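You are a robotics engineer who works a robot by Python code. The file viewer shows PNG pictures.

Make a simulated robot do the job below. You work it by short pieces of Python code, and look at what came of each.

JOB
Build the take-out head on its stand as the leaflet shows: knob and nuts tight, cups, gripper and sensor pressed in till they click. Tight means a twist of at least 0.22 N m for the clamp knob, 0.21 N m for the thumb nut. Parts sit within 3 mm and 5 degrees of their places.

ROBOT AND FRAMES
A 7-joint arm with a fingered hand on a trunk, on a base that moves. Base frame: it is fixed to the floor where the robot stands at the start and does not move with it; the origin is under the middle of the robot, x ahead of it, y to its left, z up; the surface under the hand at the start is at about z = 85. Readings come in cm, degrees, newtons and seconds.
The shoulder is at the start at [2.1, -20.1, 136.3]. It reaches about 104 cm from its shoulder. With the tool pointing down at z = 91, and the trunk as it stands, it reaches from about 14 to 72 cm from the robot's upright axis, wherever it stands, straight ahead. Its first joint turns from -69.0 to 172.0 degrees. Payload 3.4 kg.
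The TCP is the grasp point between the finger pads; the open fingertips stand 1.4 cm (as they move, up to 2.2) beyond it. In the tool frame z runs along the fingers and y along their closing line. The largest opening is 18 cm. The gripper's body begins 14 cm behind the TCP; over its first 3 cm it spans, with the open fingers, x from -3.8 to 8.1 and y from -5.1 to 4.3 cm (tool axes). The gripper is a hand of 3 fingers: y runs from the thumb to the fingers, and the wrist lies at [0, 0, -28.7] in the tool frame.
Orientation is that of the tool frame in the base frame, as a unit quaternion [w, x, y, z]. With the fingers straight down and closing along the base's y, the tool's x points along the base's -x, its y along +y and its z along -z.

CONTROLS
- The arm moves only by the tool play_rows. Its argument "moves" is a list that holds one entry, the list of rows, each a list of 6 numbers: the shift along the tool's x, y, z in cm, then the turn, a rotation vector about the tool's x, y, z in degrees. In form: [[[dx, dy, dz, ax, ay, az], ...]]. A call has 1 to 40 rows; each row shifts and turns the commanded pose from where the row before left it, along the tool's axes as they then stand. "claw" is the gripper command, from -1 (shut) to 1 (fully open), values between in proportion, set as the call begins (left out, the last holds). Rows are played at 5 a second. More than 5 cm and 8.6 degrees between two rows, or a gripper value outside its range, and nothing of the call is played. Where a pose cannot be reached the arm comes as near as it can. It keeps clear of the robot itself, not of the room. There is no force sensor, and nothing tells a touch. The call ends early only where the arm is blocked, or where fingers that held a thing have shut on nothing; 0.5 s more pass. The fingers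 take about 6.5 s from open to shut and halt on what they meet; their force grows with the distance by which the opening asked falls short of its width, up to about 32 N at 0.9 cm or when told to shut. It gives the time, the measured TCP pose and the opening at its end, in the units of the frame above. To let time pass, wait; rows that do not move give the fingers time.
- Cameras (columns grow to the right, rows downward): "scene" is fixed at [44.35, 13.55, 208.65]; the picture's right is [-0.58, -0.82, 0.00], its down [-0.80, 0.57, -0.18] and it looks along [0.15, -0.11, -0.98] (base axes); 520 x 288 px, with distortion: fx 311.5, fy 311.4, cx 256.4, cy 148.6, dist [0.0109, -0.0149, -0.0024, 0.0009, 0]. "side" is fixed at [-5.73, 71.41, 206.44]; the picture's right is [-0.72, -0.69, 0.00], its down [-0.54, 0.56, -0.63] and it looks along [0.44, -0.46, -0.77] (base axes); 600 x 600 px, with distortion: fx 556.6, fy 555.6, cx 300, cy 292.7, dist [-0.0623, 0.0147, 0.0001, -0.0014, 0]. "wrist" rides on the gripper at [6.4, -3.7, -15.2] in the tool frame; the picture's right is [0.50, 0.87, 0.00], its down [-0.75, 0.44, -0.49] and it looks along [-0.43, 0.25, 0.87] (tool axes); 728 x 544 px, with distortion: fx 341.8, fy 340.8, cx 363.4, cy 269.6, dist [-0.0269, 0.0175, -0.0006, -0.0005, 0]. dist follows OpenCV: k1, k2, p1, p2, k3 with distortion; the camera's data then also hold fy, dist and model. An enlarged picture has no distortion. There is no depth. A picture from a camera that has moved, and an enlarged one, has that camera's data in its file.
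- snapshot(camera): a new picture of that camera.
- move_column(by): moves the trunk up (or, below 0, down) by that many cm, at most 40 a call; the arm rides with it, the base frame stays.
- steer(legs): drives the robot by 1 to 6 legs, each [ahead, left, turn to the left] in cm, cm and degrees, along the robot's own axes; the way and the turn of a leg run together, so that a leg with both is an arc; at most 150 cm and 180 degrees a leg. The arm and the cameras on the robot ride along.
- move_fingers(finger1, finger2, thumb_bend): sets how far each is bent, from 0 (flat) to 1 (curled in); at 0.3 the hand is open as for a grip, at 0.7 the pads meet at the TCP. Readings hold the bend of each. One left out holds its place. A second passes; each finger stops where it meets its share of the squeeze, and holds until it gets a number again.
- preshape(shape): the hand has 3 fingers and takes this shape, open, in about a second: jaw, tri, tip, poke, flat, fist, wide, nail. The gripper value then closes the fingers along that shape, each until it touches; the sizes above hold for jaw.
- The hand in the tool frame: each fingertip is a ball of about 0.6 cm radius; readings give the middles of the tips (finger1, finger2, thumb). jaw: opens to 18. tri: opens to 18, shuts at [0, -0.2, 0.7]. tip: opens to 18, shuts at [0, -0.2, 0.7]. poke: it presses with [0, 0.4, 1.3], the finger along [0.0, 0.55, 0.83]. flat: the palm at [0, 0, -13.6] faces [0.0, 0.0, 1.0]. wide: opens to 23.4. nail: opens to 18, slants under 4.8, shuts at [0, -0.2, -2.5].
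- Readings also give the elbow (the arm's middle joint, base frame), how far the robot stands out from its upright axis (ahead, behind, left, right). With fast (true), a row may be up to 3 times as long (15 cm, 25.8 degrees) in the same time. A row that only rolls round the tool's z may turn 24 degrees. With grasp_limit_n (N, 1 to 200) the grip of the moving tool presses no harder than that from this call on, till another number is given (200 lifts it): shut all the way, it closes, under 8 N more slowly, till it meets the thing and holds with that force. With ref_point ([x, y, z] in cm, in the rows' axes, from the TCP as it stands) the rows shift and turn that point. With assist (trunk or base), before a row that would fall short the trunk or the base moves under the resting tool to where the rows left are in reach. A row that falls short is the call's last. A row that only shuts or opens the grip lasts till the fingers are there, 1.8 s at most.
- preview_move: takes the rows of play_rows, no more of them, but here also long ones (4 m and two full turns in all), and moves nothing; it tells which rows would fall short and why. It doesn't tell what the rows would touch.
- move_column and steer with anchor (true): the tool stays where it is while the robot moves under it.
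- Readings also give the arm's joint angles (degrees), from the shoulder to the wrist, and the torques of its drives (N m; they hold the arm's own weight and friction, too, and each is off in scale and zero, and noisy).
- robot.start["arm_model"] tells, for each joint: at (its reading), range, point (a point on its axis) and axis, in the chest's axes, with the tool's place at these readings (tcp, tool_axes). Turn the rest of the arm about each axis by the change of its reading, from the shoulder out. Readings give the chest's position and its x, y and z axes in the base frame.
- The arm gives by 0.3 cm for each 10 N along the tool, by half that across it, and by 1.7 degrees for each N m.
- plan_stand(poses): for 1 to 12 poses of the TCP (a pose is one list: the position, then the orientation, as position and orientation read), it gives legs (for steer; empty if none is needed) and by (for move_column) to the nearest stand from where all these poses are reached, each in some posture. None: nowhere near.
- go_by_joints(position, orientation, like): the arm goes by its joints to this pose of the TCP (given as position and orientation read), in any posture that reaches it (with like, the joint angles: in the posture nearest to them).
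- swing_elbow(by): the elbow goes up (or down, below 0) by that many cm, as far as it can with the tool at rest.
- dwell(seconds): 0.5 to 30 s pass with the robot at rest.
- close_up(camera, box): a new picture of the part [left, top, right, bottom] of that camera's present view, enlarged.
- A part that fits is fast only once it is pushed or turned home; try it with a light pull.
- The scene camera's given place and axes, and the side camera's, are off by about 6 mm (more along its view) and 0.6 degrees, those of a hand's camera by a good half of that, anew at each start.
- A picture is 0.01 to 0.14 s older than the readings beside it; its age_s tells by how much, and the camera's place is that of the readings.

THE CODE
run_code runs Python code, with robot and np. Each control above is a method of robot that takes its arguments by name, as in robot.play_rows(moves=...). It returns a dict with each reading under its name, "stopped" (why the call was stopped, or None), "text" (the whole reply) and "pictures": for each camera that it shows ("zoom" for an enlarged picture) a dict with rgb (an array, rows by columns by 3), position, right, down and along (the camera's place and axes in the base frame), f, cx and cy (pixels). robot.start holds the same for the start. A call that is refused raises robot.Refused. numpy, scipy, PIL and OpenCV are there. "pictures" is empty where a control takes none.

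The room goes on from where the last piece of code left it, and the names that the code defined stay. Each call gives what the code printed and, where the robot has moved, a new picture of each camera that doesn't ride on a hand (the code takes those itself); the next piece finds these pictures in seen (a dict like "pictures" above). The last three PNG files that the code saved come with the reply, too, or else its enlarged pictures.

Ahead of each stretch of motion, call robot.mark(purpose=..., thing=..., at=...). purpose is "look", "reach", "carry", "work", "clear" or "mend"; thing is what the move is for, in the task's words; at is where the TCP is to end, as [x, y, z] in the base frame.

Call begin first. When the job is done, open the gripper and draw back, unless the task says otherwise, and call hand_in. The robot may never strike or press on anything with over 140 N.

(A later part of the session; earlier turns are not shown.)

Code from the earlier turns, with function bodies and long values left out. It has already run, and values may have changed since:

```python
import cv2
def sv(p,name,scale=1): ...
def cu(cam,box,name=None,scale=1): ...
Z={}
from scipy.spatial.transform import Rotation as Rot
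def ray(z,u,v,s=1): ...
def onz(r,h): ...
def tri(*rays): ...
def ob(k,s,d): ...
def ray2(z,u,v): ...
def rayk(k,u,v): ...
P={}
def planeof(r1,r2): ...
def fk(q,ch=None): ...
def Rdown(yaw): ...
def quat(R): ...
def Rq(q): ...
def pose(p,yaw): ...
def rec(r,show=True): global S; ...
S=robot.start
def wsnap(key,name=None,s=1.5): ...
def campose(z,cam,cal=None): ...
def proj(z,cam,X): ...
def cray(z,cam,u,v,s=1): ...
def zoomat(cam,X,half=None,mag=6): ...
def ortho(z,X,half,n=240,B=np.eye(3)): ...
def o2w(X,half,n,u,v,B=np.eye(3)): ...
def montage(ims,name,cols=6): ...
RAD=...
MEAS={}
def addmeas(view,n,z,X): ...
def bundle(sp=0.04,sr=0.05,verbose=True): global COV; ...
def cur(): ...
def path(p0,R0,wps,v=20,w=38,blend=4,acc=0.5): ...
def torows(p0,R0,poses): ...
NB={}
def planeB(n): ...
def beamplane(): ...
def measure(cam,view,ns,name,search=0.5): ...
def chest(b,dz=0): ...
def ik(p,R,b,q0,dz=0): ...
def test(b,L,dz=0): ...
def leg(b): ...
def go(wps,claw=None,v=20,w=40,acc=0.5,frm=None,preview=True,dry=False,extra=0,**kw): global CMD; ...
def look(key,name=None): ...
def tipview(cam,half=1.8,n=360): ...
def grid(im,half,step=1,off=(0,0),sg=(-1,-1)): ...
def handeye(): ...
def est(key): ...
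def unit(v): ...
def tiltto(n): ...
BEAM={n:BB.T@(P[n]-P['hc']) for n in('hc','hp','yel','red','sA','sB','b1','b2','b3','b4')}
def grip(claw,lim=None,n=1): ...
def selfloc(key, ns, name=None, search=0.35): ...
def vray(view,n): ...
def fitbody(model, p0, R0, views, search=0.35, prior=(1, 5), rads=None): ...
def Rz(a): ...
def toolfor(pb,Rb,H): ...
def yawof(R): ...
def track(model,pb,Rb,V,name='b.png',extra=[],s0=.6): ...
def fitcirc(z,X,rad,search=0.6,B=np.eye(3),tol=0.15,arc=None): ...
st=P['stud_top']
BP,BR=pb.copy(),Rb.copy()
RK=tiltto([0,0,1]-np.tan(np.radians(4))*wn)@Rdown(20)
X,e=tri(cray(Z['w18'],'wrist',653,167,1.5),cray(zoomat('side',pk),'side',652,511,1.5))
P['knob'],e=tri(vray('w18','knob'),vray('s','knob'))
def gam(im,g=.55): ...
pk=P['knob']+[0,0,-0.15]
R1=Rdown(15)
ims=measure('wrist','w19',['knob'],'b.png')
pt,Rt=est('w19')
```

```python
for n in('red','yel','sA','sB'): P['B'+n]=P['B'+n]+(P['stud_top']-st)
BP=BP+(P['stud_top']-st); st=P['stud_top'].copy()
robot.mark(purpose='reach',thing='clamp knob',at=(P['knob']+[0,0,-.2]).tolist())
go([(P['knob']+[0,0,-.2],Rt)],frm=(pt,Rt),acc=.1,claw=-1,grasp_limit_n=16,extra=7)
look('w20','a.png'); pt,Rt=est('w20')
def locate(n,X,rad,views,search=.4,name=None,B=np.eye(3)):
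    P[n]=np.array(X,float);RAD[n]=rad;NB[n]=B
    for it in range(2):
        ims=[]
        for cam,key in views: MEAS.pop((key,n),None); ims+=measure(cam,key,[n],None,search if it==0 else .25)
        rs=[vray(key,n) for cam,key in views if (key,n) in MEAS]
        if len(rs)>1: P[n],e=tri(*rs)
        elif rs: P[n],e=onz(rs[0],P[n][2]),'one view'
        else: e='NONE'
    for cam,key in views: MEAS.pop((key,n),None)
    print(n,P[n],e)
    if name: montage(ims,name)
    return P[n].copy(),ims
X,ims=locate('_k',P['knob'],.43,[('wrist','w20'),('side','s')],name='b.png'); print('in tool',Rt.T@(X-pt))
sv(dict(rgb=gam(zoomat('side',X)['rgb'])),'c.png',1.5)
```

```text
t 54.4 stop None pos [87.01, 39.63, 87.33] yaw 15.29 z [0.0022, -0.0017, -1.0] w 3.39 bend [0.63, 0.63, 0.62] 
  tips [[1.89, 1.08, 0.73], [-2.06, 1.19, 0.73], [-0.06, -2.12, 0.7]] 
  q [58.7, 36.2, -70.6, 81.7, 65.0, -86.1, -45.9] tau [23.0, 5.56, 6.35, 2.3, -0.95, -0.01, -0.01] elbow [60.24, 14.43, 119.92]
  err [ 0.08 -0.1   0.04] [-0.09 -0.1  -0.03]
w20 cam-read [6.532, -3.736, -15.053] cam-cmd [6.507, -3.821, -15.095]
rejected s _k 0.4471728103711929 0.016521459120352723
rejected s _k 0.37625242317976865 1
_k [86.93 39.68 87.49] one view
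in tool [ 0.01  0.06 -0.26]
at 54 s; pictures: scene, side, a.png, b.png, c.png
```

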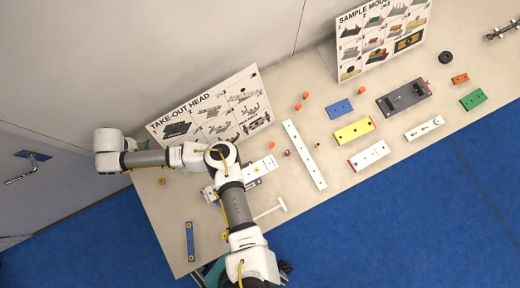

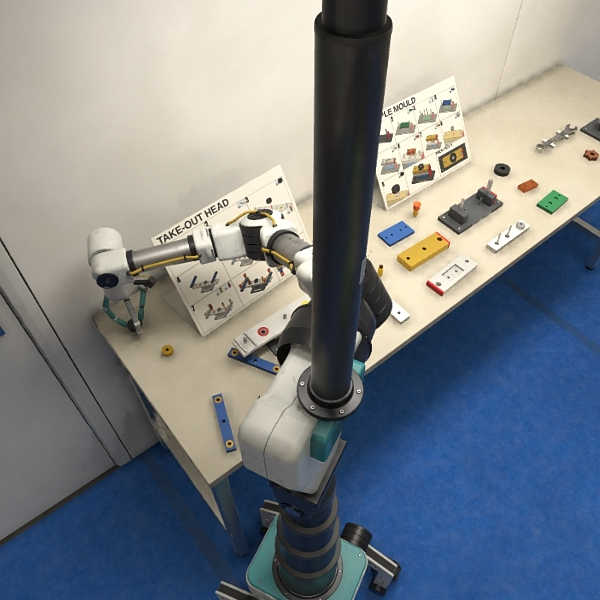

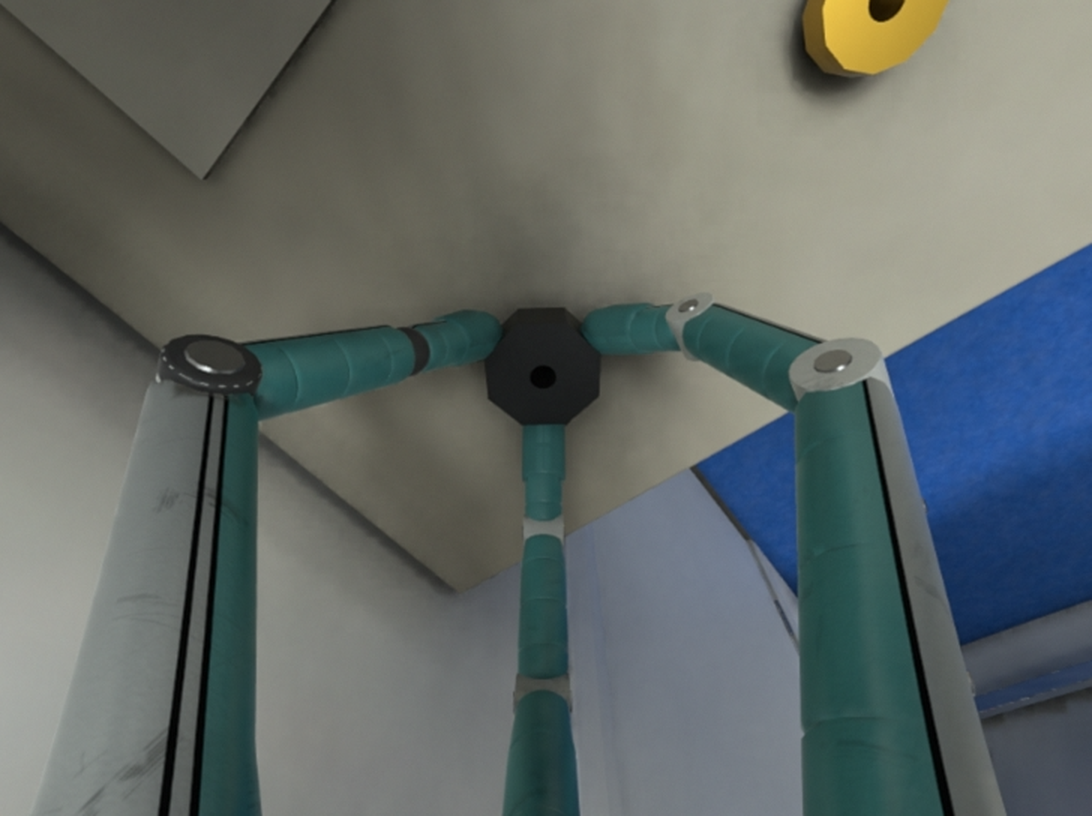

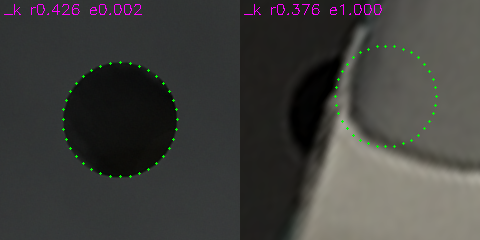

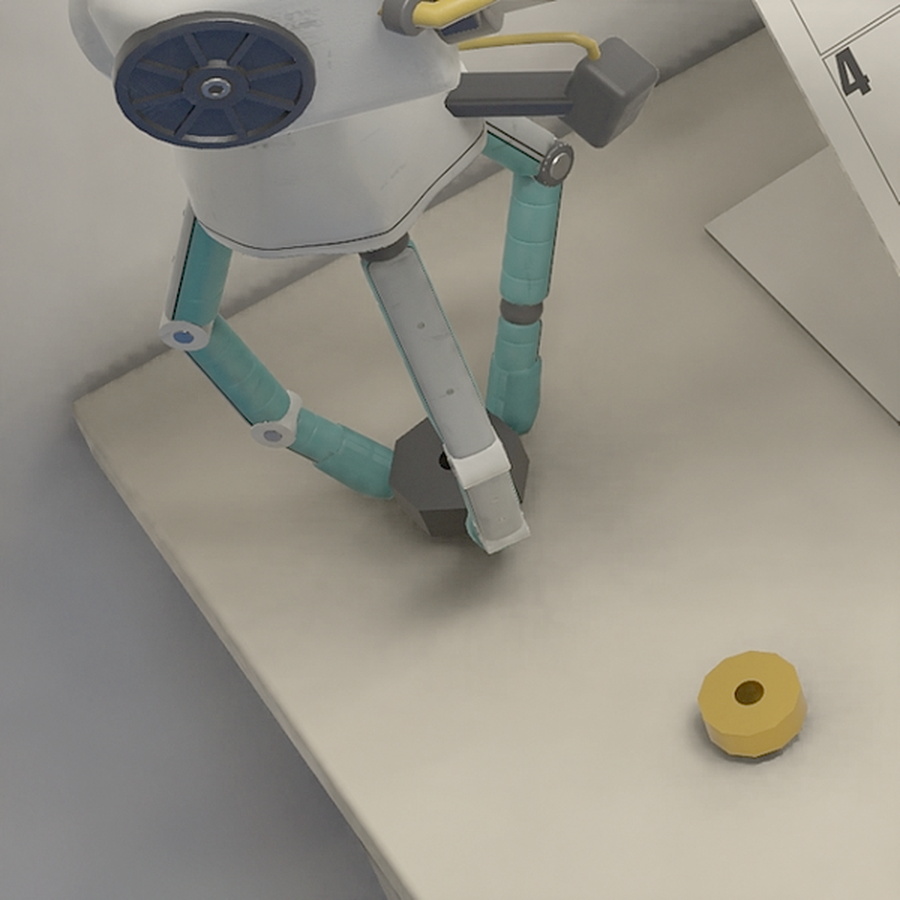

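```python
HK=Rt.T@(X-pt); KH=P['knob'][2]-(P['brmc'][2]-1.2); print('knob height',KH)
robot.mark(purpose='carry',thing='clamp knob',at=(st+[0,0,1.5]).tolist())
go([(pt+[-1,.3,5],Rt),([70,37,100],Rdown(65))],frm=(pt,Rt),v=[10,18])
r=rec(robot.steer(legs=[leg((1.8,25.2,32))])); print(r['robot x, y, heading']); CMD=cur()
look('w21'); selfloc('w21',['brm1','brmc','brm2','nut2','nut1','arme']); pt,Rt=est('w21')
q0=np.array(S['joint angles']); test(S['robot x, y, heading'],[('stud',st+[0,0,3],140)])
print(robot.preview_move(moves=[torows(pt,Rt,path(pt,Rt,[(st+[0,0,5.5],Rdown(140)),(st+[0,0,2.7],Rdown(150))]))])['text'])
montage(tipview('wrist'),'b.png')
```

```text
knob height 2.2639234603480674
t 57.2 stop None pos [70.1, 36.91, 100.27] yaw 64.93 z [0.0077, -0.0046, -1.0] w 3.39 bend [0.63, 0.62, 0.62] 
  tips [[1.85, 1.21, 0.68], [-2.06, 1.19, 0.73], [-0.06, -2.12, 0.7]] 
  q [61.7, 55.6, -69.3, 127.3, 75.0, -97.2, -69.7] tau [17.38, 7.27, 6.1, 1.4, -0.84, -0.05, -0.04] elbow [56.59, 3.13, 125.38]
  err [ 0.1  -0.09  0.27] [-0.26 -0.44 -0.07]
t 59.5 stop None pos [52.94, 31.79, 100.07] yaw 79.38 z [0.0041, -0.0018, -1.0] w 3.39 bend [0.63, 0.63, 0.62] 
  tips [[1.93, 1.11, 0.62], [-2.06, 1.19, 0.73], [-0.06, -2.12, 0.7]] 
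  q [61.7, 55.6, -69.2, 127.2, 75.1, -97.0, -69.7] tau [16.48, 7.78, 6.73, 1.17, -0.84, 0.08, -0.1] elbow [48.55, -4.49, 125.77]
[1.85, 25.58, 31.8]
w21 cam-read [6.459, -3.574, -15.128] cam-cmd [6.459, -3.574, -15.128]
rejected w21 brm1 0.8588296750301805 1
rejected w21 brmc 0.4921835523867851 0.015270651237140807
selfloc [0.051, 0.061, -0.028, -0.016, -0.01, 0.079] 4 res 1.3
stand [1.85, 25.58, 31.8]
   stud [  54.   83.  -73.  128.   75.  -78. -153.] 0.0 elbow [ 40. -19. 133.]
every row is in reach
fingertips at the last pose, as now bent (base frame): [[58.2, 10.4, 94.8], [54.8, 12.3, 94.8], [58.1, 14.2, 94.9]]
at 60 s; pictures: scene, side, b.png
```

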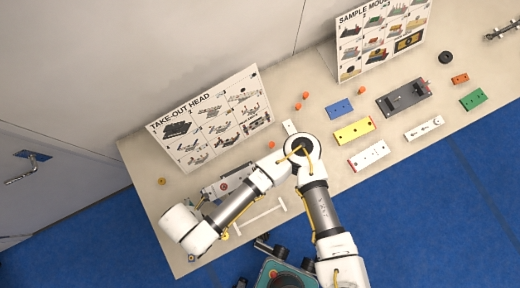

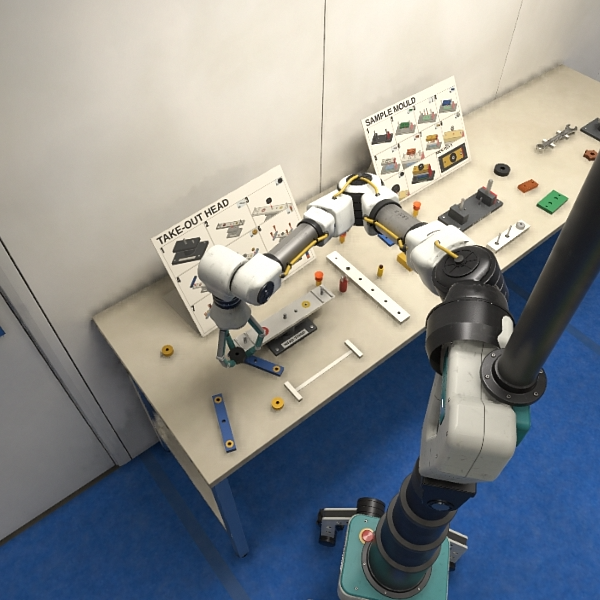

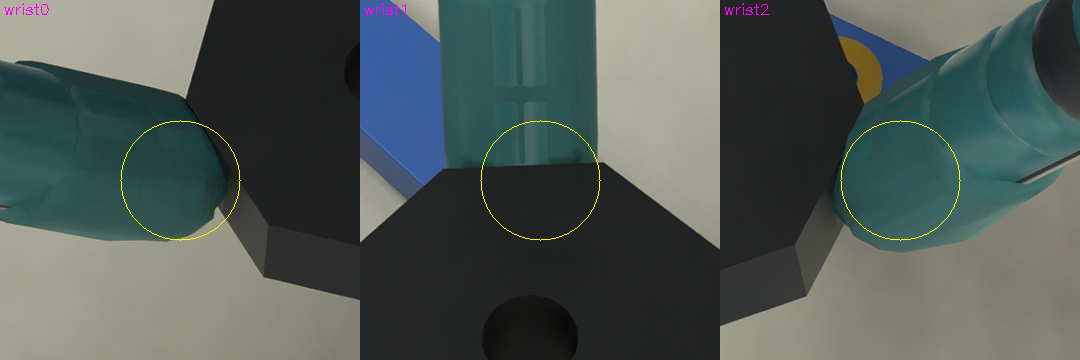

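```python
X,ims=locate('_k',pt+Rt@HK,.43,[('wrist','w21'),('side','s')]); HK=Rt.T@(X-pt); print(HK)
BP,BR=track(BEAM,BP,BR,[('side','s',['yel','sB','sA']),('scene','c',['red','sA'])],extra=ims)
for n in('red','yel','sA','sB'): P['B'+n]=BP+BR@BEAM[n]
R1=Rdown(143); p1=st+[0,0,2.75]-R1@HK
go([(p1+[0,0,2.5],Rdown(138)),(p1,R1)],frm=(pt,Rt),v=[18,5])
look('w22','a.png'); ims=selfloc('w22',['Bred','Byel','BsA','BsB','nut2','arme','r6']); pt,Rt=est('w22')
X,i2=locate('_k',pt+Rt@HK,.43,[('wrist','w22'),('side','s')]); montage(ims+i2,'b.png'); print('in tool',Rt.T@(X-pt),'to stud',st-X)
sv(dict(rgb=gam(zoomat('side',X)['rgb'])),'c.png',1.5)
```

```text
_k [ 52.66  31.95 100.26] [0.005892026740041947, 0.005892026740078729]
[-0.05  0.11 -0.16]
body shift [0.003, -0.01, -0.014, 0.021, 0.093, 0.012] res 0.5
pose [56.96 12.49 91.18] yaw -97.53 n [-0.0, 0.0004, 1.0]
t 62.7 stop None pos [57.32, 12.47, 95.42] yaw -216.98 z [0.0006, 0.0019, -1.0] w 3.34 bend [0.63, 0.63, 0.62] 
  tips [[1.89, 1.17, 0.66], [-2.06, 1.19, 0.73], [0.0, -2.16, 0.59]] 
  q [52.4, 82.9, -70.7, 128.3, 74.7, -78.7, -155.0] tau [10.05, 15.13, 6.22, 1.4, -1.02, 0.1, -0.05] elbow [39.86, -18.79, 132.62]
  err [ 0.26 -0.04  0.  ] [ 0.11 -0.04  0.02]
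w22 cam-read [6.238, -3.519, -15.237] cam-cmd [6.48, -3.617, -15.241]
rejected w22 Byel 1.1489254763478074 0.045749094586670834
rejected w22 BsA 0.29840178864110645 1
selfloc [-0.091, -0.098, 0.072, -0.006, -0.079, 0.009] 5 res 1.6
_k [56.95 12.51 95.53] [0.005842423500498731, 0.005842423500497322]
in tool [-0.06  0.09 -0.14] to stud [-0.   -0.05 -2.7 ]
at 63 s; pictures: scene, side, a.png, b.png, c.png
```

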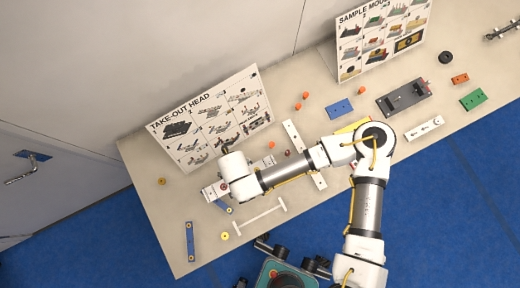

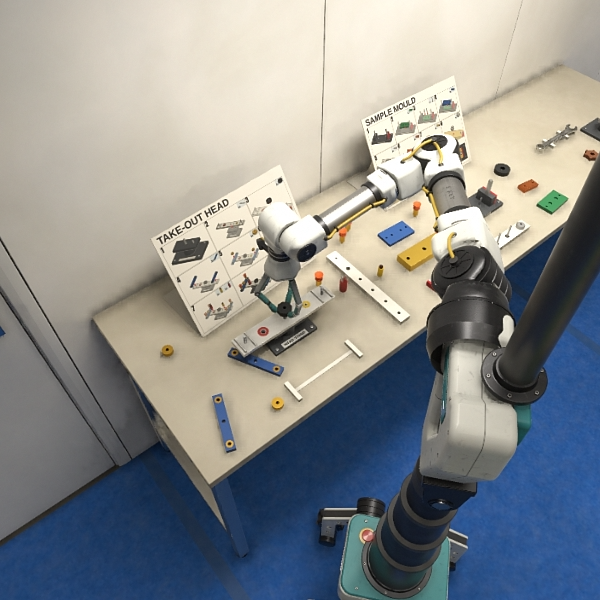

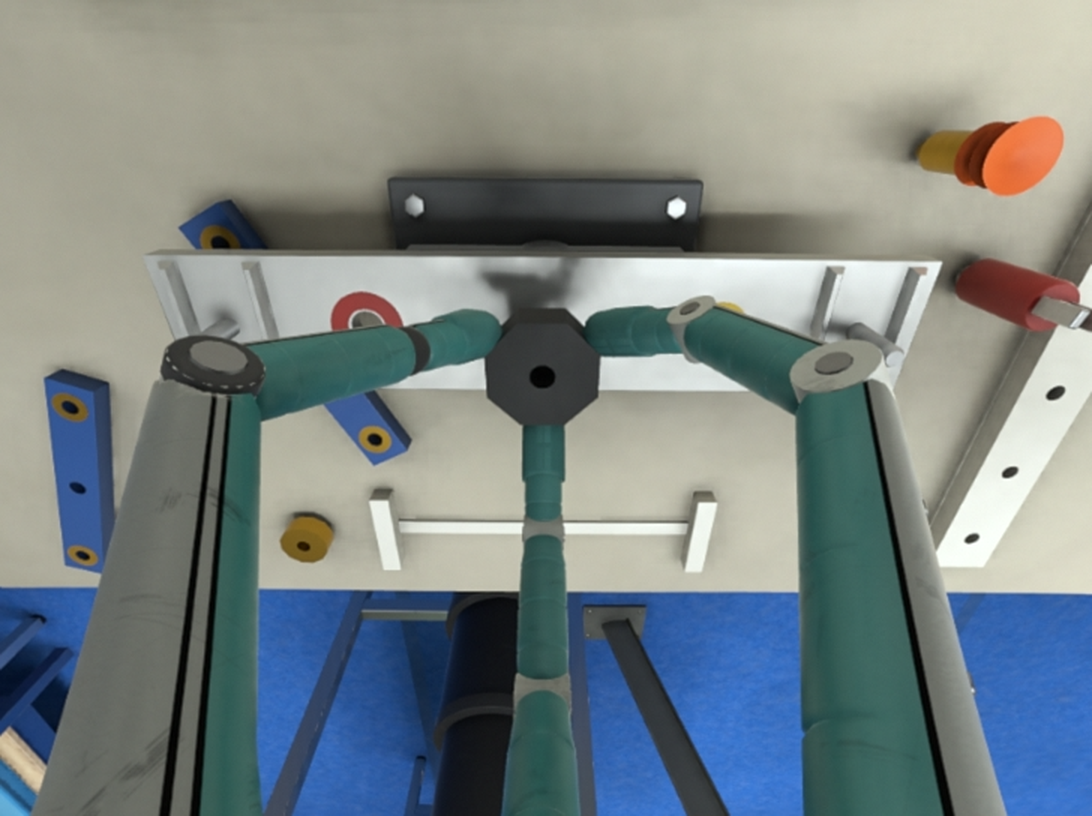

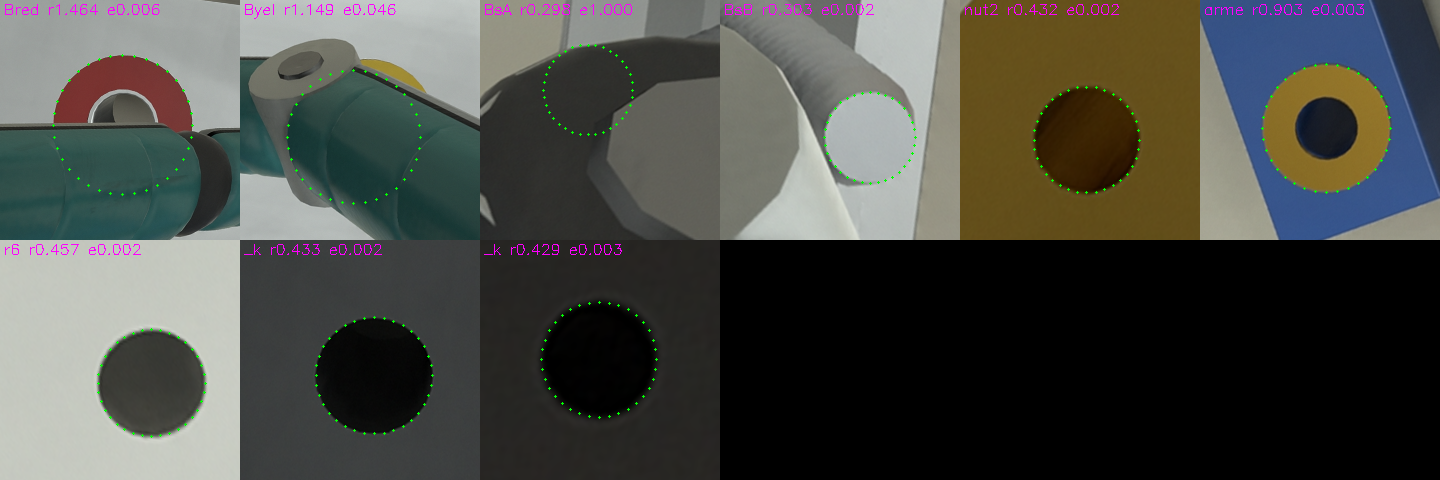

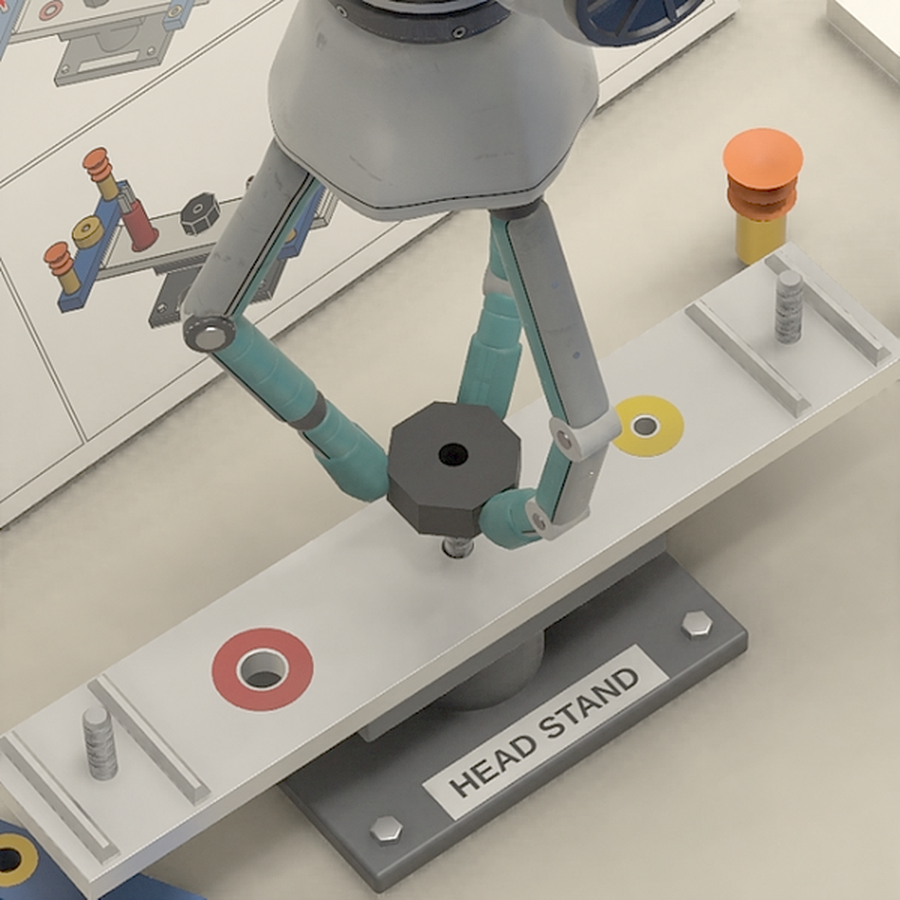

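```python
import io,contextlib
NW=[22]
LM=['Bred','Byel','BsA','BsB','nut2','nut1','arme','armc','brm1','brmc','brm2','r2','r3','r4','r5','r6','cup1','cup2','cup3']
def see(name=None):
    global pt,Rt,WK
    NW[0]+=1; WK='w%d'%NW[0]
    with contextlib.redirect_stdout(io.StringIO()) as f:
        look(WK,name); selfloc(WK,LM,search=.3)
    print(WK,f.getvalue().splitlines()[-1]); pt,Rt=est(WK)
    print('  est',pt,'vs cmd',pt-CMD[0],np.degrees(Rot.from_matrix(Rt@CMD[1].T).as_rotvec()))
def held(H,rad=.43,name='b.png'):
    with contextlib.redirect_stdout(io.StringIO()) as f:
        X,i2=locate('_k',pt+Rt@H,rad,[('wrist',WK),('side','s')])
    print(f.getvalue().splitlines()[-1],'in tool',Rt.T@(X-pt))
    ims=[(t,cv2.resize(im,(480,480))) for t,im in i2]
    for cam in('wrist','side'):
        z=zoomat(cam,X,4.5); o,Rc=campose(z,cam); d=unit(o-X); up=unit(np.array([0,0,1.])-d*d[2]); ims.append((cam,gam(ortho(z,X-[0,0,1],4,480,np.array([up,np.cross(d,up),d]).T),.7)))
    montage(ims,name,4); return X
HK=Rt.T@(X-pt)
go([(np.r_[st[:2],X[2]-.3]-R1@HK,R1),(np.r_[st[:2],X[2]-1.15]-R1@HK,R1)],frm=(pt,Rt),v=1.2,acc=.2)
see(); X=held(HK)
```

```text
t 64.1 stop None pos [57.12, 12.34, 94.34] yaw -216.98 z [0.0006, 0.0019, -1.0] w 3.37 bend [0.63, 0.63, 0.62] 
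  tips [[1.92, 1.09, 0.69], [-2.06, 1.19, 0.73], [0.0, -2.16, 0.59]] 
  q [51.4, 82.7, -71.4, 127.8, 73.4, -77.4, -155.0] tau [10.33, 15.04, 6.21, 0.95, -1.04, 0.05, 0.07] elbow [39.97, -18.95, 132.17]
  err [ 0.06 -0.15  0.1 ] [ 0.11 -0.04  0.02]
w23 selfloc [-0.0, 0.02, 0.054, -0.055, -0.026, -0.033] 11 res 2.1
  est [56.98 12.41 94.28] vs cmd [-0.08 -0.08  0.04] [ 0.04 -0.01  0.07]
_k [56.89 12.37 94.44] [0.001534487850347465, 0.0015344878503404037] in tool [-0.05  0.08 -0.16]
at 64 s; pictures: scene, side, b.png
```

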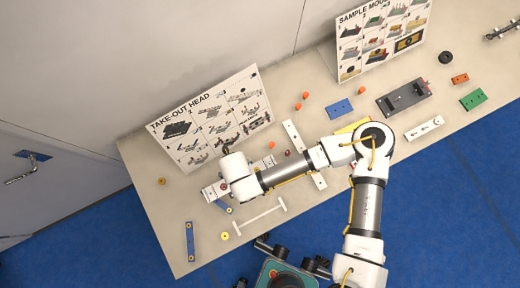

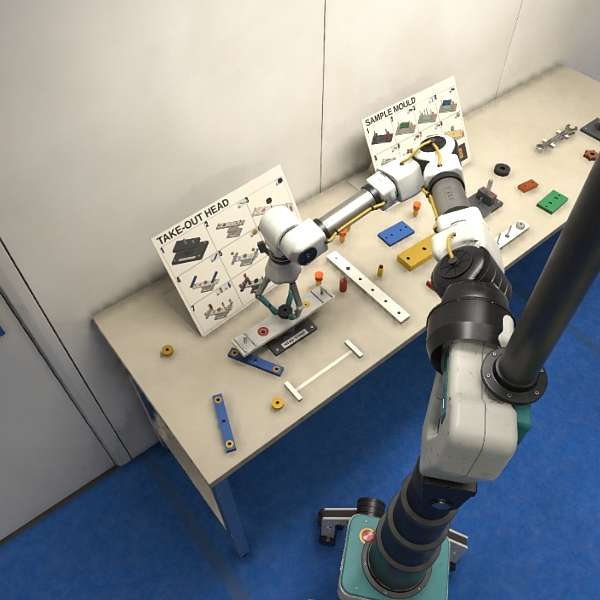

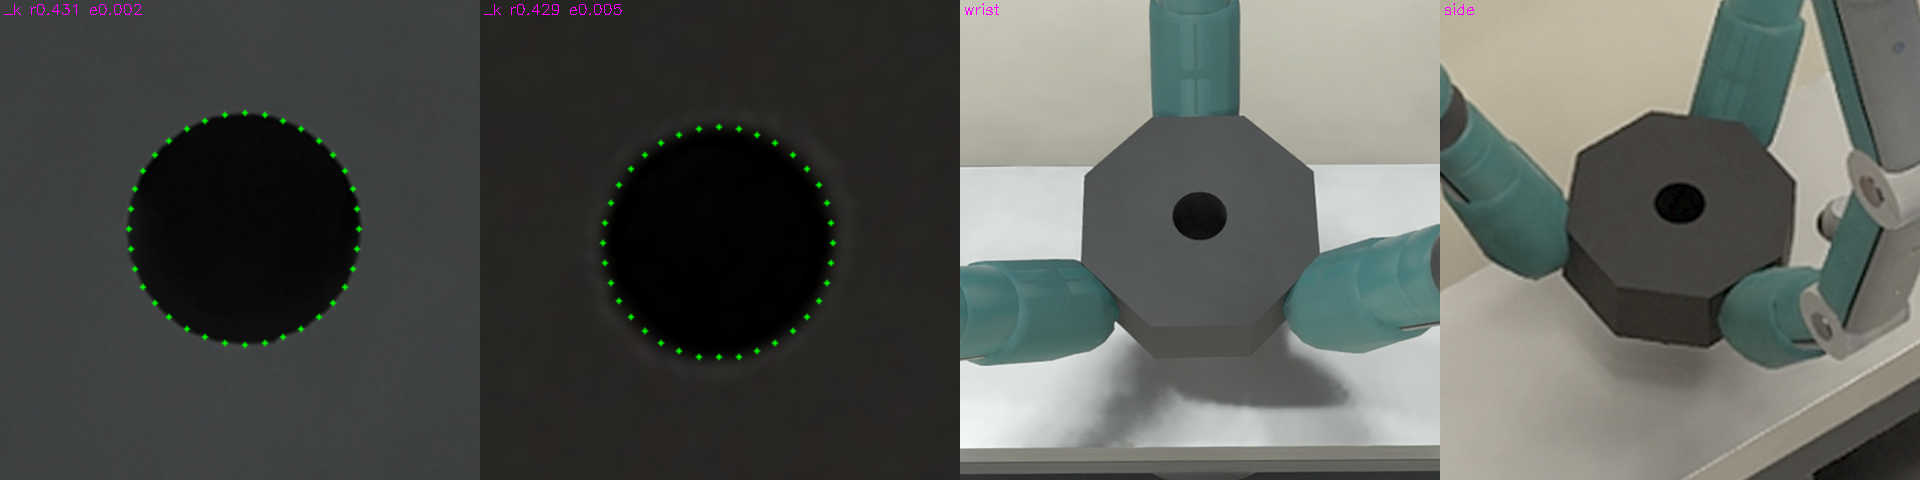

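```python
go([(pt+[.03,.04,-.55],R1)],frm=(pt,R1),v=1.2,acc=.2)
see(); X=held(HK)
```

```text
t 65.1 stop None pos [57.25, 12.41, 93.76] yaw -216.98 z [0.0006, 0.0019, -1.0] w 3.37 bend [0.63, 0.63, 0.62] 
  tips [[1.92, 1.09, 0.69], [-2.06, 1.19, 0.73], [0.0, -2.16, 0.59]] 
  q [50.9, 82.4, -71.7, 127.5, 72.9, -76.9, -154.9] tau [10.22, 14.64, 6.07, 0.91, -1.04, 0.07, -0.05] elbow [40.11, -18.73, 131.8]
  err [ 0.24 -0.04  0.03] [ 0.11 -0.04  0.02]
w24 selfloc [-0.017, -0.038, -0.001, -0.039, -0.055, -0.011] 11 res 2.0
  est [57.02 12.43 93.79] vs cmd [ 0.01 -0.02  0.05] [ 0.07 -0.04  0.07]
_k [56.92 12.4  93.95] [0.0017712109540501547, 0.0017712109540475647] in tool [-0.06  0.09 -0.16]
at 65 s; pictures: scene, side, b.png
```

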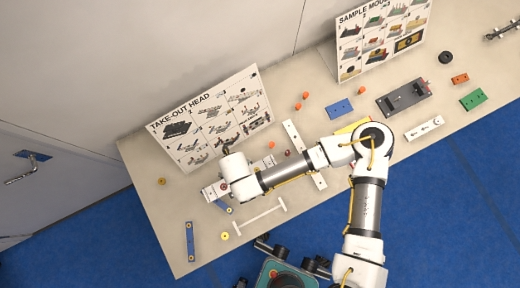

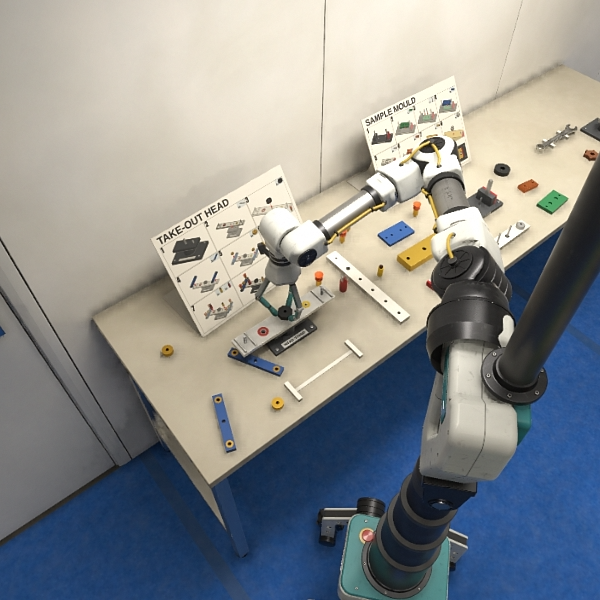

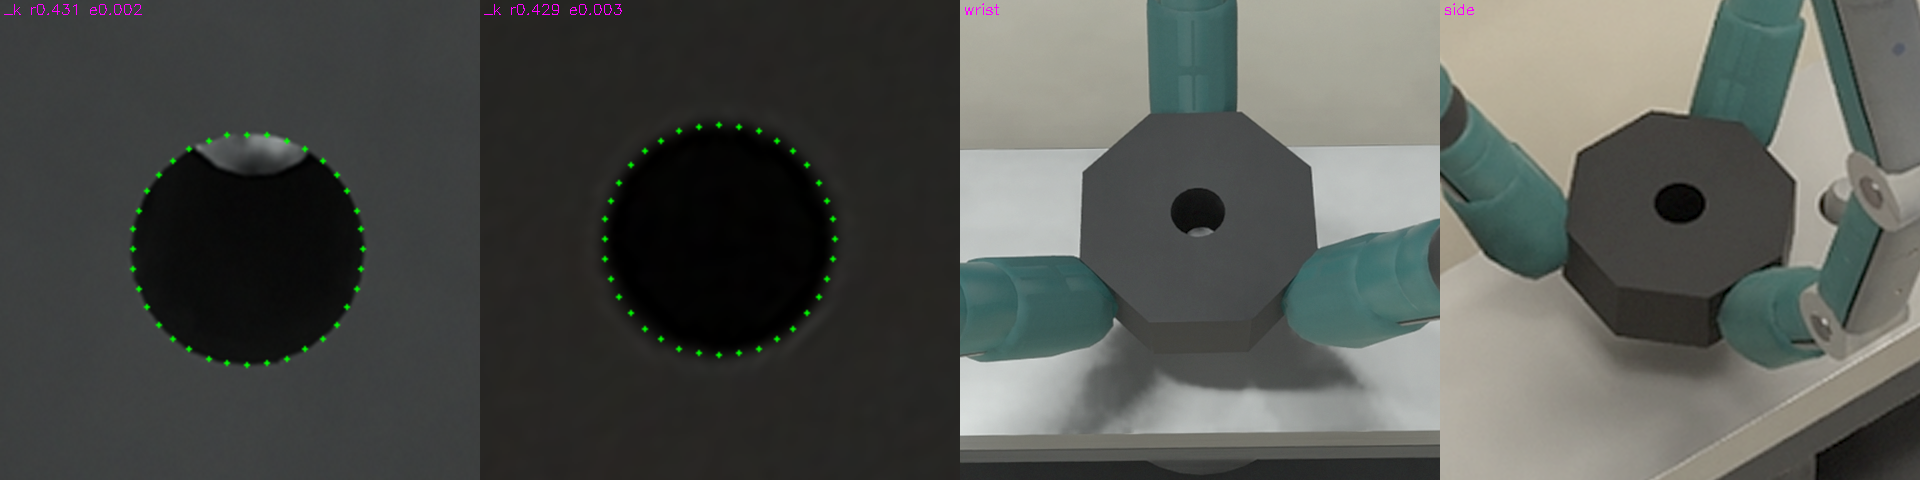

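```python
go([(pt+[.0,.02,-.42],R1)],frm=(pt,R1),v=1.2,acc=.2)
see(); X=held(HK)
```

```text
t 66.0 stop None pos [57.18, 12.37, 93.46] yaw -216.98 z [0.0019, -0.0006, -1.0] w 3.44 bend [0.63, 0.63, 0.62] 
  tips [[1.84, 1.25, 0.64], [-2.06, 1.19, 0.73], [0.0, -2.16, 0.59]] 
  q [50.6, 82.1, -71.8, 127.1, 72.5, -76.6, -155.0] tau [9.22, 14.24, 5.3, 0.44, -0.88, 0.07, -0.09] elbow [40.26, -18.9, 131.9]
  err [ 0.16 -0.08  0.09] [-0.04 -0.11  0.02]
w25 selfloc [0.057, 0.043, 0.004, -0.034, -0.025, -0.123] 9 res 2.0
  est [57.06 12.49 93.49] vs cmd [0.04 0.03 0.12] [ 0.02 -0.14  0.1 ]
_k [56.96 12.45 93.71] [0.0023239091053422786, 0.002323909105354935] in tool [-0.06  0.09 -0.22]
at 66 s; pictures: scene, side, b.png
```

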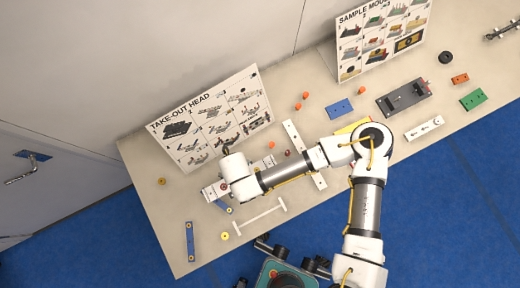

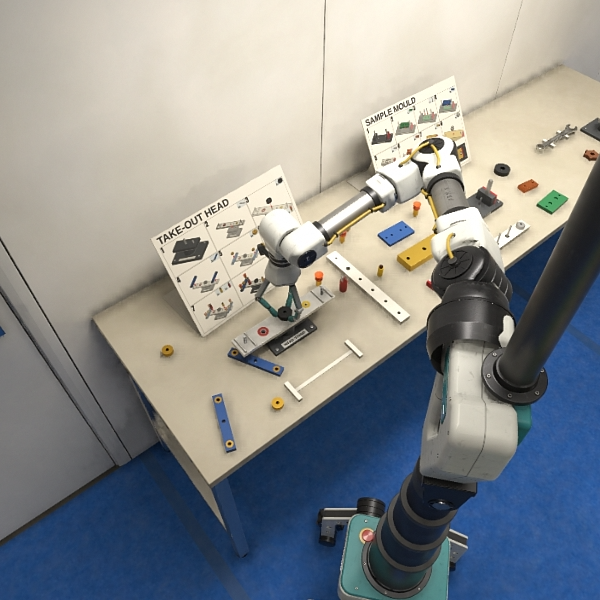

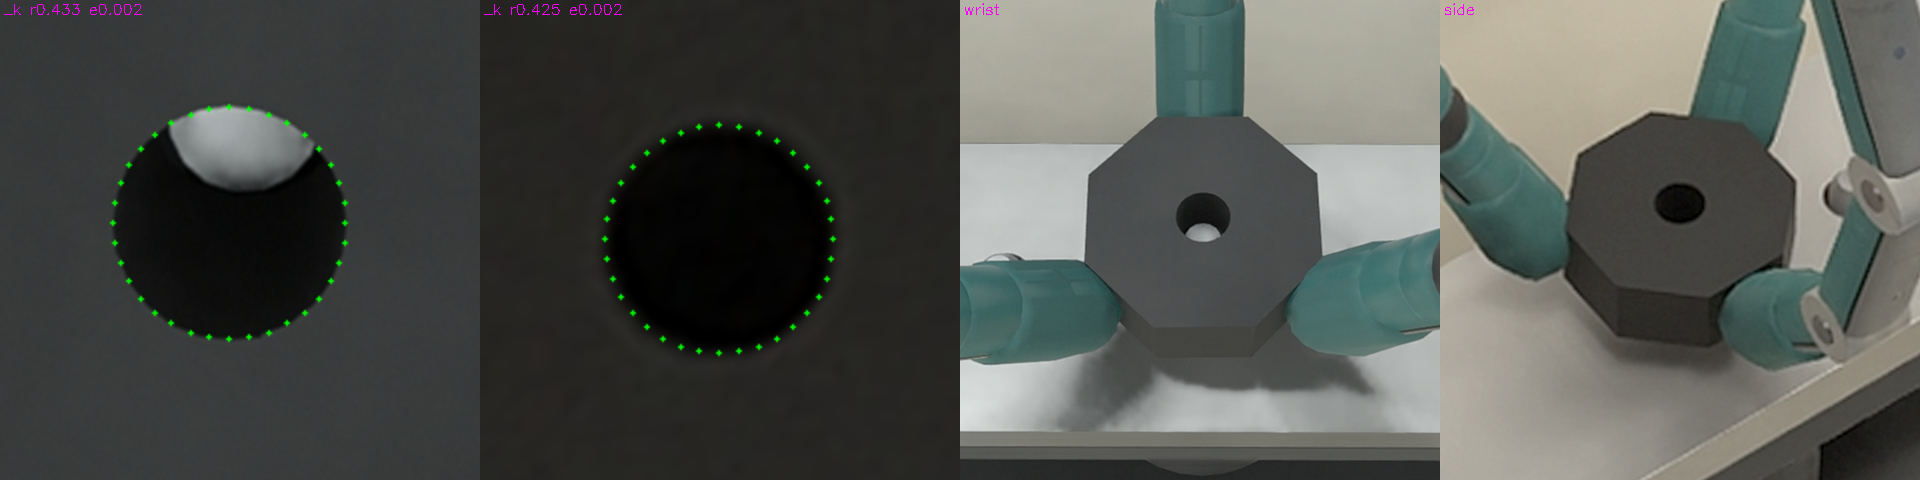

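```python
def roll(deg,step=20,dz=0,**kw):
    global CMD
    n=int(np.ceil(abs(deg)/step)); rows=[[0,0,dz/n,0,0,deg/n]]*n
    r=rec(robot.play_rows(moves=[[[float(x) for x in q] for q in rows]],**kw))
    CMD=(CMD[0]+CMD[1][:,2]*dz,CMD[1]@Rz(deg))
    if r['stopped'] or 'out of reach' in r['text']: print(r['text'])
    return r
robot.mark(purpose='work',thing='clamp knob',at=(pt-[0,0,.3]).tolist())
roll(120,grasp_limit_n=24)
see(); X=held(HK)
```

```text
t 67.7 stop None pos [57.13, 12.28, 93.52] yaw 23.18 z [-0.0039, -0.0008, -1.0] w 3.44 bend [0.63, 0.63, 0.62] 
  tips [[1.9, 1.07, 0.67], [-1.88, 1.32, 0.61], [0.0, -2.1, 0.65]] 
  q [47.4, 82.0, -68.5, 127.0, 72.5, -77.1, -35.4] tau [10.62, 15.81, 6.66, 0.05, -1.92, 0.51, 0.15] elbow [39.76, -18.7, 131.61]
w26 selfloc [0.047, -0.044, 0.057, 0.08, 0.142, -0.058] 6 res 2.4
  est [57.01 12.33 93.39] vs cmd [-0.01 -0.13  0.02] [0.01 0.15 0.25]
_k [56.97 12.43 93.63] [0.011271998943940875, 0.011271998943964195] in tool [-0.01  0.12 -0.24]
at 68 s; pictures: scene, side, b.png
```

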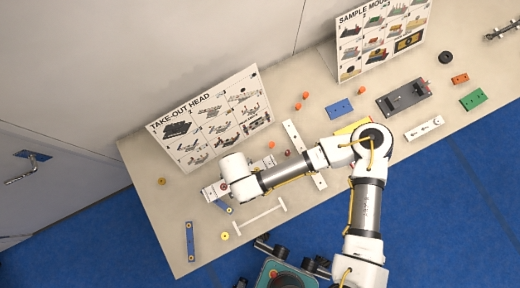

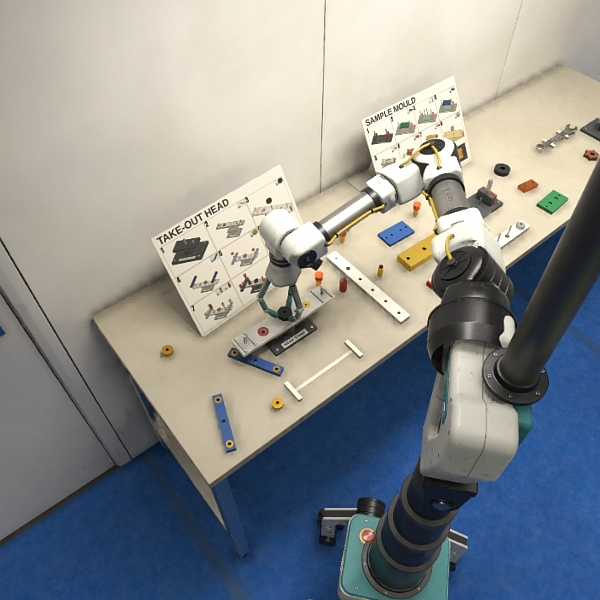

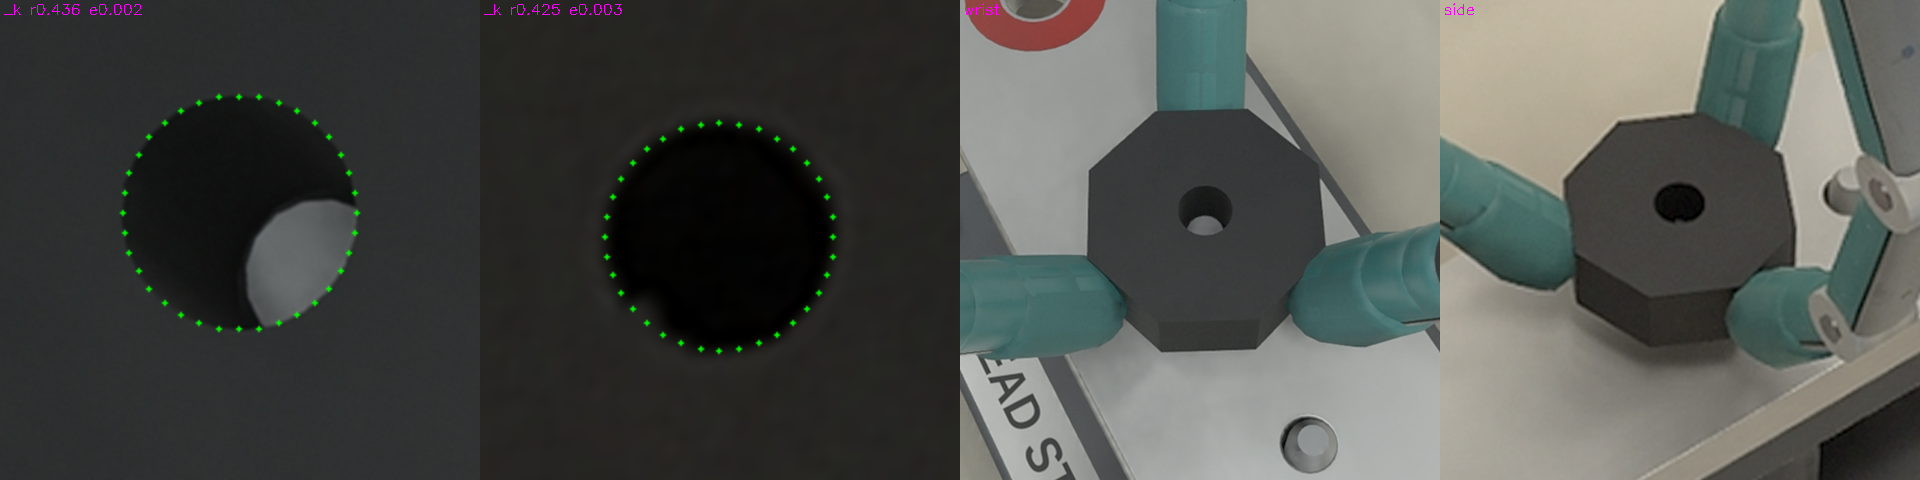

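```python
def roll(deg,step=22,shift=None,**kw):
    global CMD
    rows=[];d=deg
    if shift is not None:
        a=np.sign(deg)*min(8,abs(deg)); rows.append(list(CMD[1].T@np.array(shift,float))+[0,0,a]); d-=a
    n=int(np.ceil(abs(d)/step)); rows+=[[0,0,0,0,0,d/max(n,1)]]*n
    r=rec(robot.play_rows(moves=[[[float(x) for x in q] for q in rows]],**kw))
    CMD=(CMD[0]+(0 if shift is None else np.array(shift)),CMD[1]@Rz(deg))
    if r['stopped'] or 'out of reach' in r['text']: print(r['text'])
    return r
roll(195,shift=[-.04,0,-.08])
see(); X=held(HK)
```

```text
t 70.4 stop None pos [57.15, 12.52, 93.35] yaw -172.09 z [0.0, 0.0, -1.0] w 3.48 bend [0.64, 0.63, 0.62] 
  tips [[1.85, 1.06, 0.59], [-1.93, 1.05, 0.59], [-0.03, -2.25, 0.64]] 
  q [44.7, 81.7, -65.7, 126.9, 72.1, -77.3, 159.9] tau [8.46, 18.96, 4.97, 0.89, -0.65, -0.52, 0.07] elbow [39.83, -18.9, 131.31]
w27 selfloc [0.068, -0.152, 0.033, 0.002, -0.017, -0.128] 9 res 2.5
  est [57.06 12.49 93.33] vs cmd [0.08 0.04 0.04] [ 0.1   0.03 -0.09]
_k [56.97 12.44 93.58] [0.005017146486281015, 0.005017146486273854] in tool [-0.1   0.04 -0.25]
at 70 s; pictures: scene, side, b.png
```

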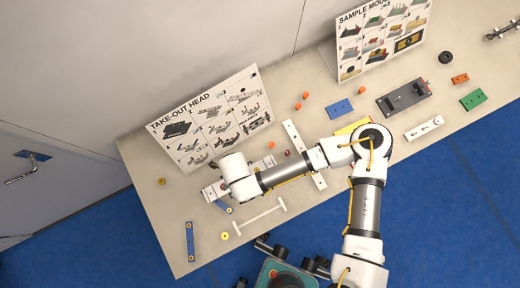

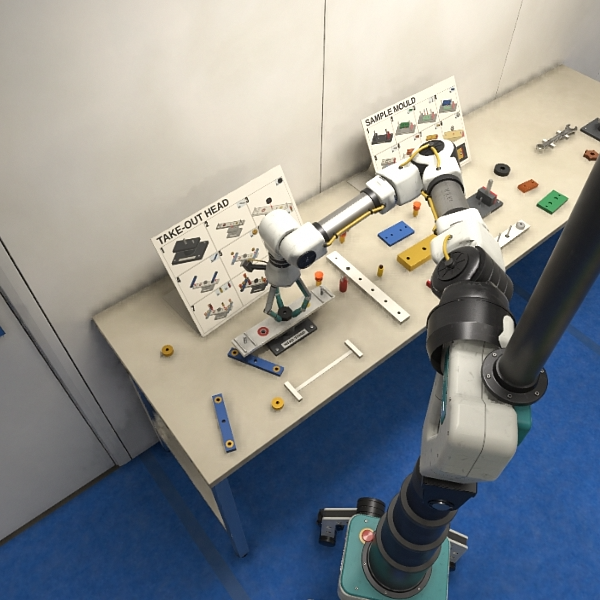

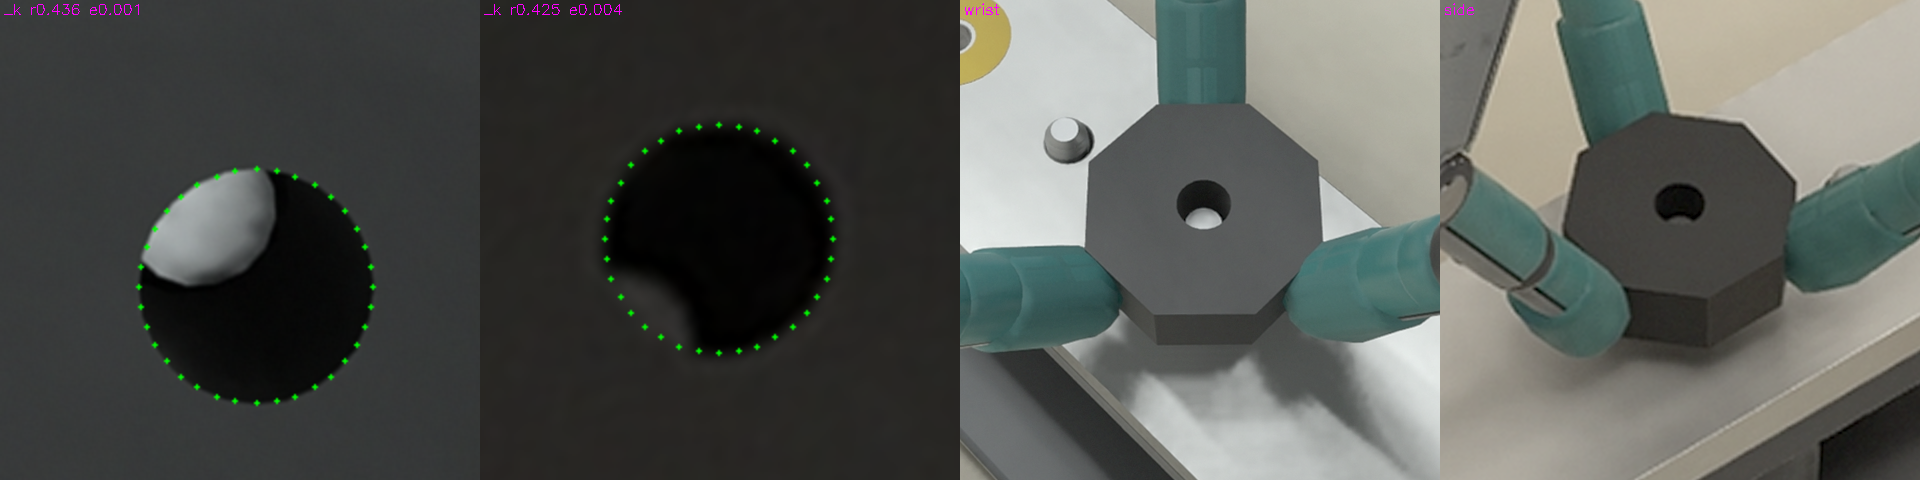

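```python
def roll(deg,step=23,shift=None,wait=0,**kw):
    global CMD
    rows=[[0]*6]*wait;d=deg
    if shift is not None:
        a=np.sign(deg)*min(8,abs(deg)); rows=rows+[list(CMD[1].T@np.array(shift,float))+[0,0,a]]; d-=a
    n=int(np.ceil(abs(d)/step)); rows=rows+[[0,0,0,0,0,d/max(n,1)]]*n
    r=rec(robot.play_rows(moves=[[[float(x) for x in q] for q in rows]],**kw))
    CMD=(CMD[0]+(0 if shift is None else np.array(shift)),CMD[1]@Rz(deg))
    if r['stopped'] or 'out of reach' in r['text']: print(r['text'])
    return r
def cl(w): return w/9-1
def zside(xy,z0,rad=.43):
    # height of a hole's rim on a known upright axis, from the side camera alone
    P['_z']=np.r_[xy[:2],z0];RAD['_z']=rad;MEAS.pop(('s','_z'),None); measure('side','s',['_z'],None,.3)
    if ('s','_z') in MEAS:
        X,e=tri(vray('s','_z'),(np.r_[xy[:2],0],np.array([0,0,1.]))); MEAS.pop(('s','_z')); print('height %.3f'%X[2],round(e[0],3)); return X[2]
zside(st,93.58)
grip(cl(5.1))
roll(-315,shift=[-.04,0,.2])
see()
grip(-1,24)
roll(120)
see(); X=held(HK+[0,0,.15]); zside(st,93.55)
```

```text
height 93.602 0.001
t 71.9 stop None pos [57.06, 12.44, 93.17] yaw -172.20 z [-0.0019, -0.0021, -1.0] w 5.13 bend [0.59, 0.59, 0.59] 
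  tips [[2.66, 1.58, 0.71], [-2.68, 1.47, 0.76], [0.02, -3.22, 0.71]] 
  q [44.7, 81.7, -65.8, 127.0, 72.0, -77.4, 160.1] tau [11.16, 16.48, 6.21, 1.5, -0.91, 0.0, 0.01] elbow [39.83, -18.9, 131.31]
t 75.4 stop None pos [57.07, 12.59, 93.34] yaw -216.98 z [0.0006, 0.0019, -1.0] w 5.11 bend [0.59, 0.59, 0.59] 
  tips [[2.66, 1.58, 0.71], [-2.68, 1.47, 0.76], [0.0, -3.17, 0.82]] 
  q [49.2, 82.1, -70.3, 127.2, 72.5, -76.8, -154.8] tau [10.05, 16.03, 6.08, 1.53, -0.99, 0.0, -0.05] elbow [40.16, -18.86, 131.47]
w28 selfloc [0.029, 0.034, -0.046, -0.012, 0.053, 0.078] 7 res 1.3
  est [57.02 12.55 93.39] vs cmd [ 0.08  0.1  -0.1 ] [ 0.06 -0.04 -0.05]
t 76.9 stop None pos [57.38, 12.55, 93.28] yaw -217.09 z [-0.0006, 0.0044, -1.0] w 3.3 bend [0.63, 0.63, 0.63] 
  tips [[1.89, 1.03, 0.74], [-2.03, 1.17, 0.76], [-0.04, -1.97, 0.55]] 
  q [49.1, 82.1, -70.3, 127.1, 72.5, -76.6, -154.8] tau [10.52, 18.18, 6.2, 1.45, -0.69, -0.47, -0.1] elbow [40.16, -18.86, 131.47]
t 78.8 stop None pos [57.12, 12.36, 93.23] yaw 22.73 z [-0.0027, -0.0067, -1.0] w 3.3 bend [0.63, 0.63, 0.63] 
  tips [[1.89, 1.03, 0.74], [-2.03, 1.17, 0.76], [-0.04, -1.97, 0.55]] 
  q [46.4, 81.7, -67.5, 127.2, 72.1, -77.7, -34.5] tau [11.94, 14.89, 7.23, 2.19, -1.2, 0.47, 0.01] elbow [40.23, -18.49, 131.26]
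w29 selfloc [-0.049, -0.053, -0.091, -0.031, 0.176, -0.043] 7 res 2.9
  est [57.01 12.27 93.23] vs cmd [ 0.07 -0.18 -0.26] [-0.28  0.2  -0.25]
_k [56.97 12.44 93.52] [0.007637287275997164, 0.00763728727602454] in tool [-0.03  0.17 -0.29]
height 93.561 0.004
at 79 s; pictures: scene, side, b.png
```

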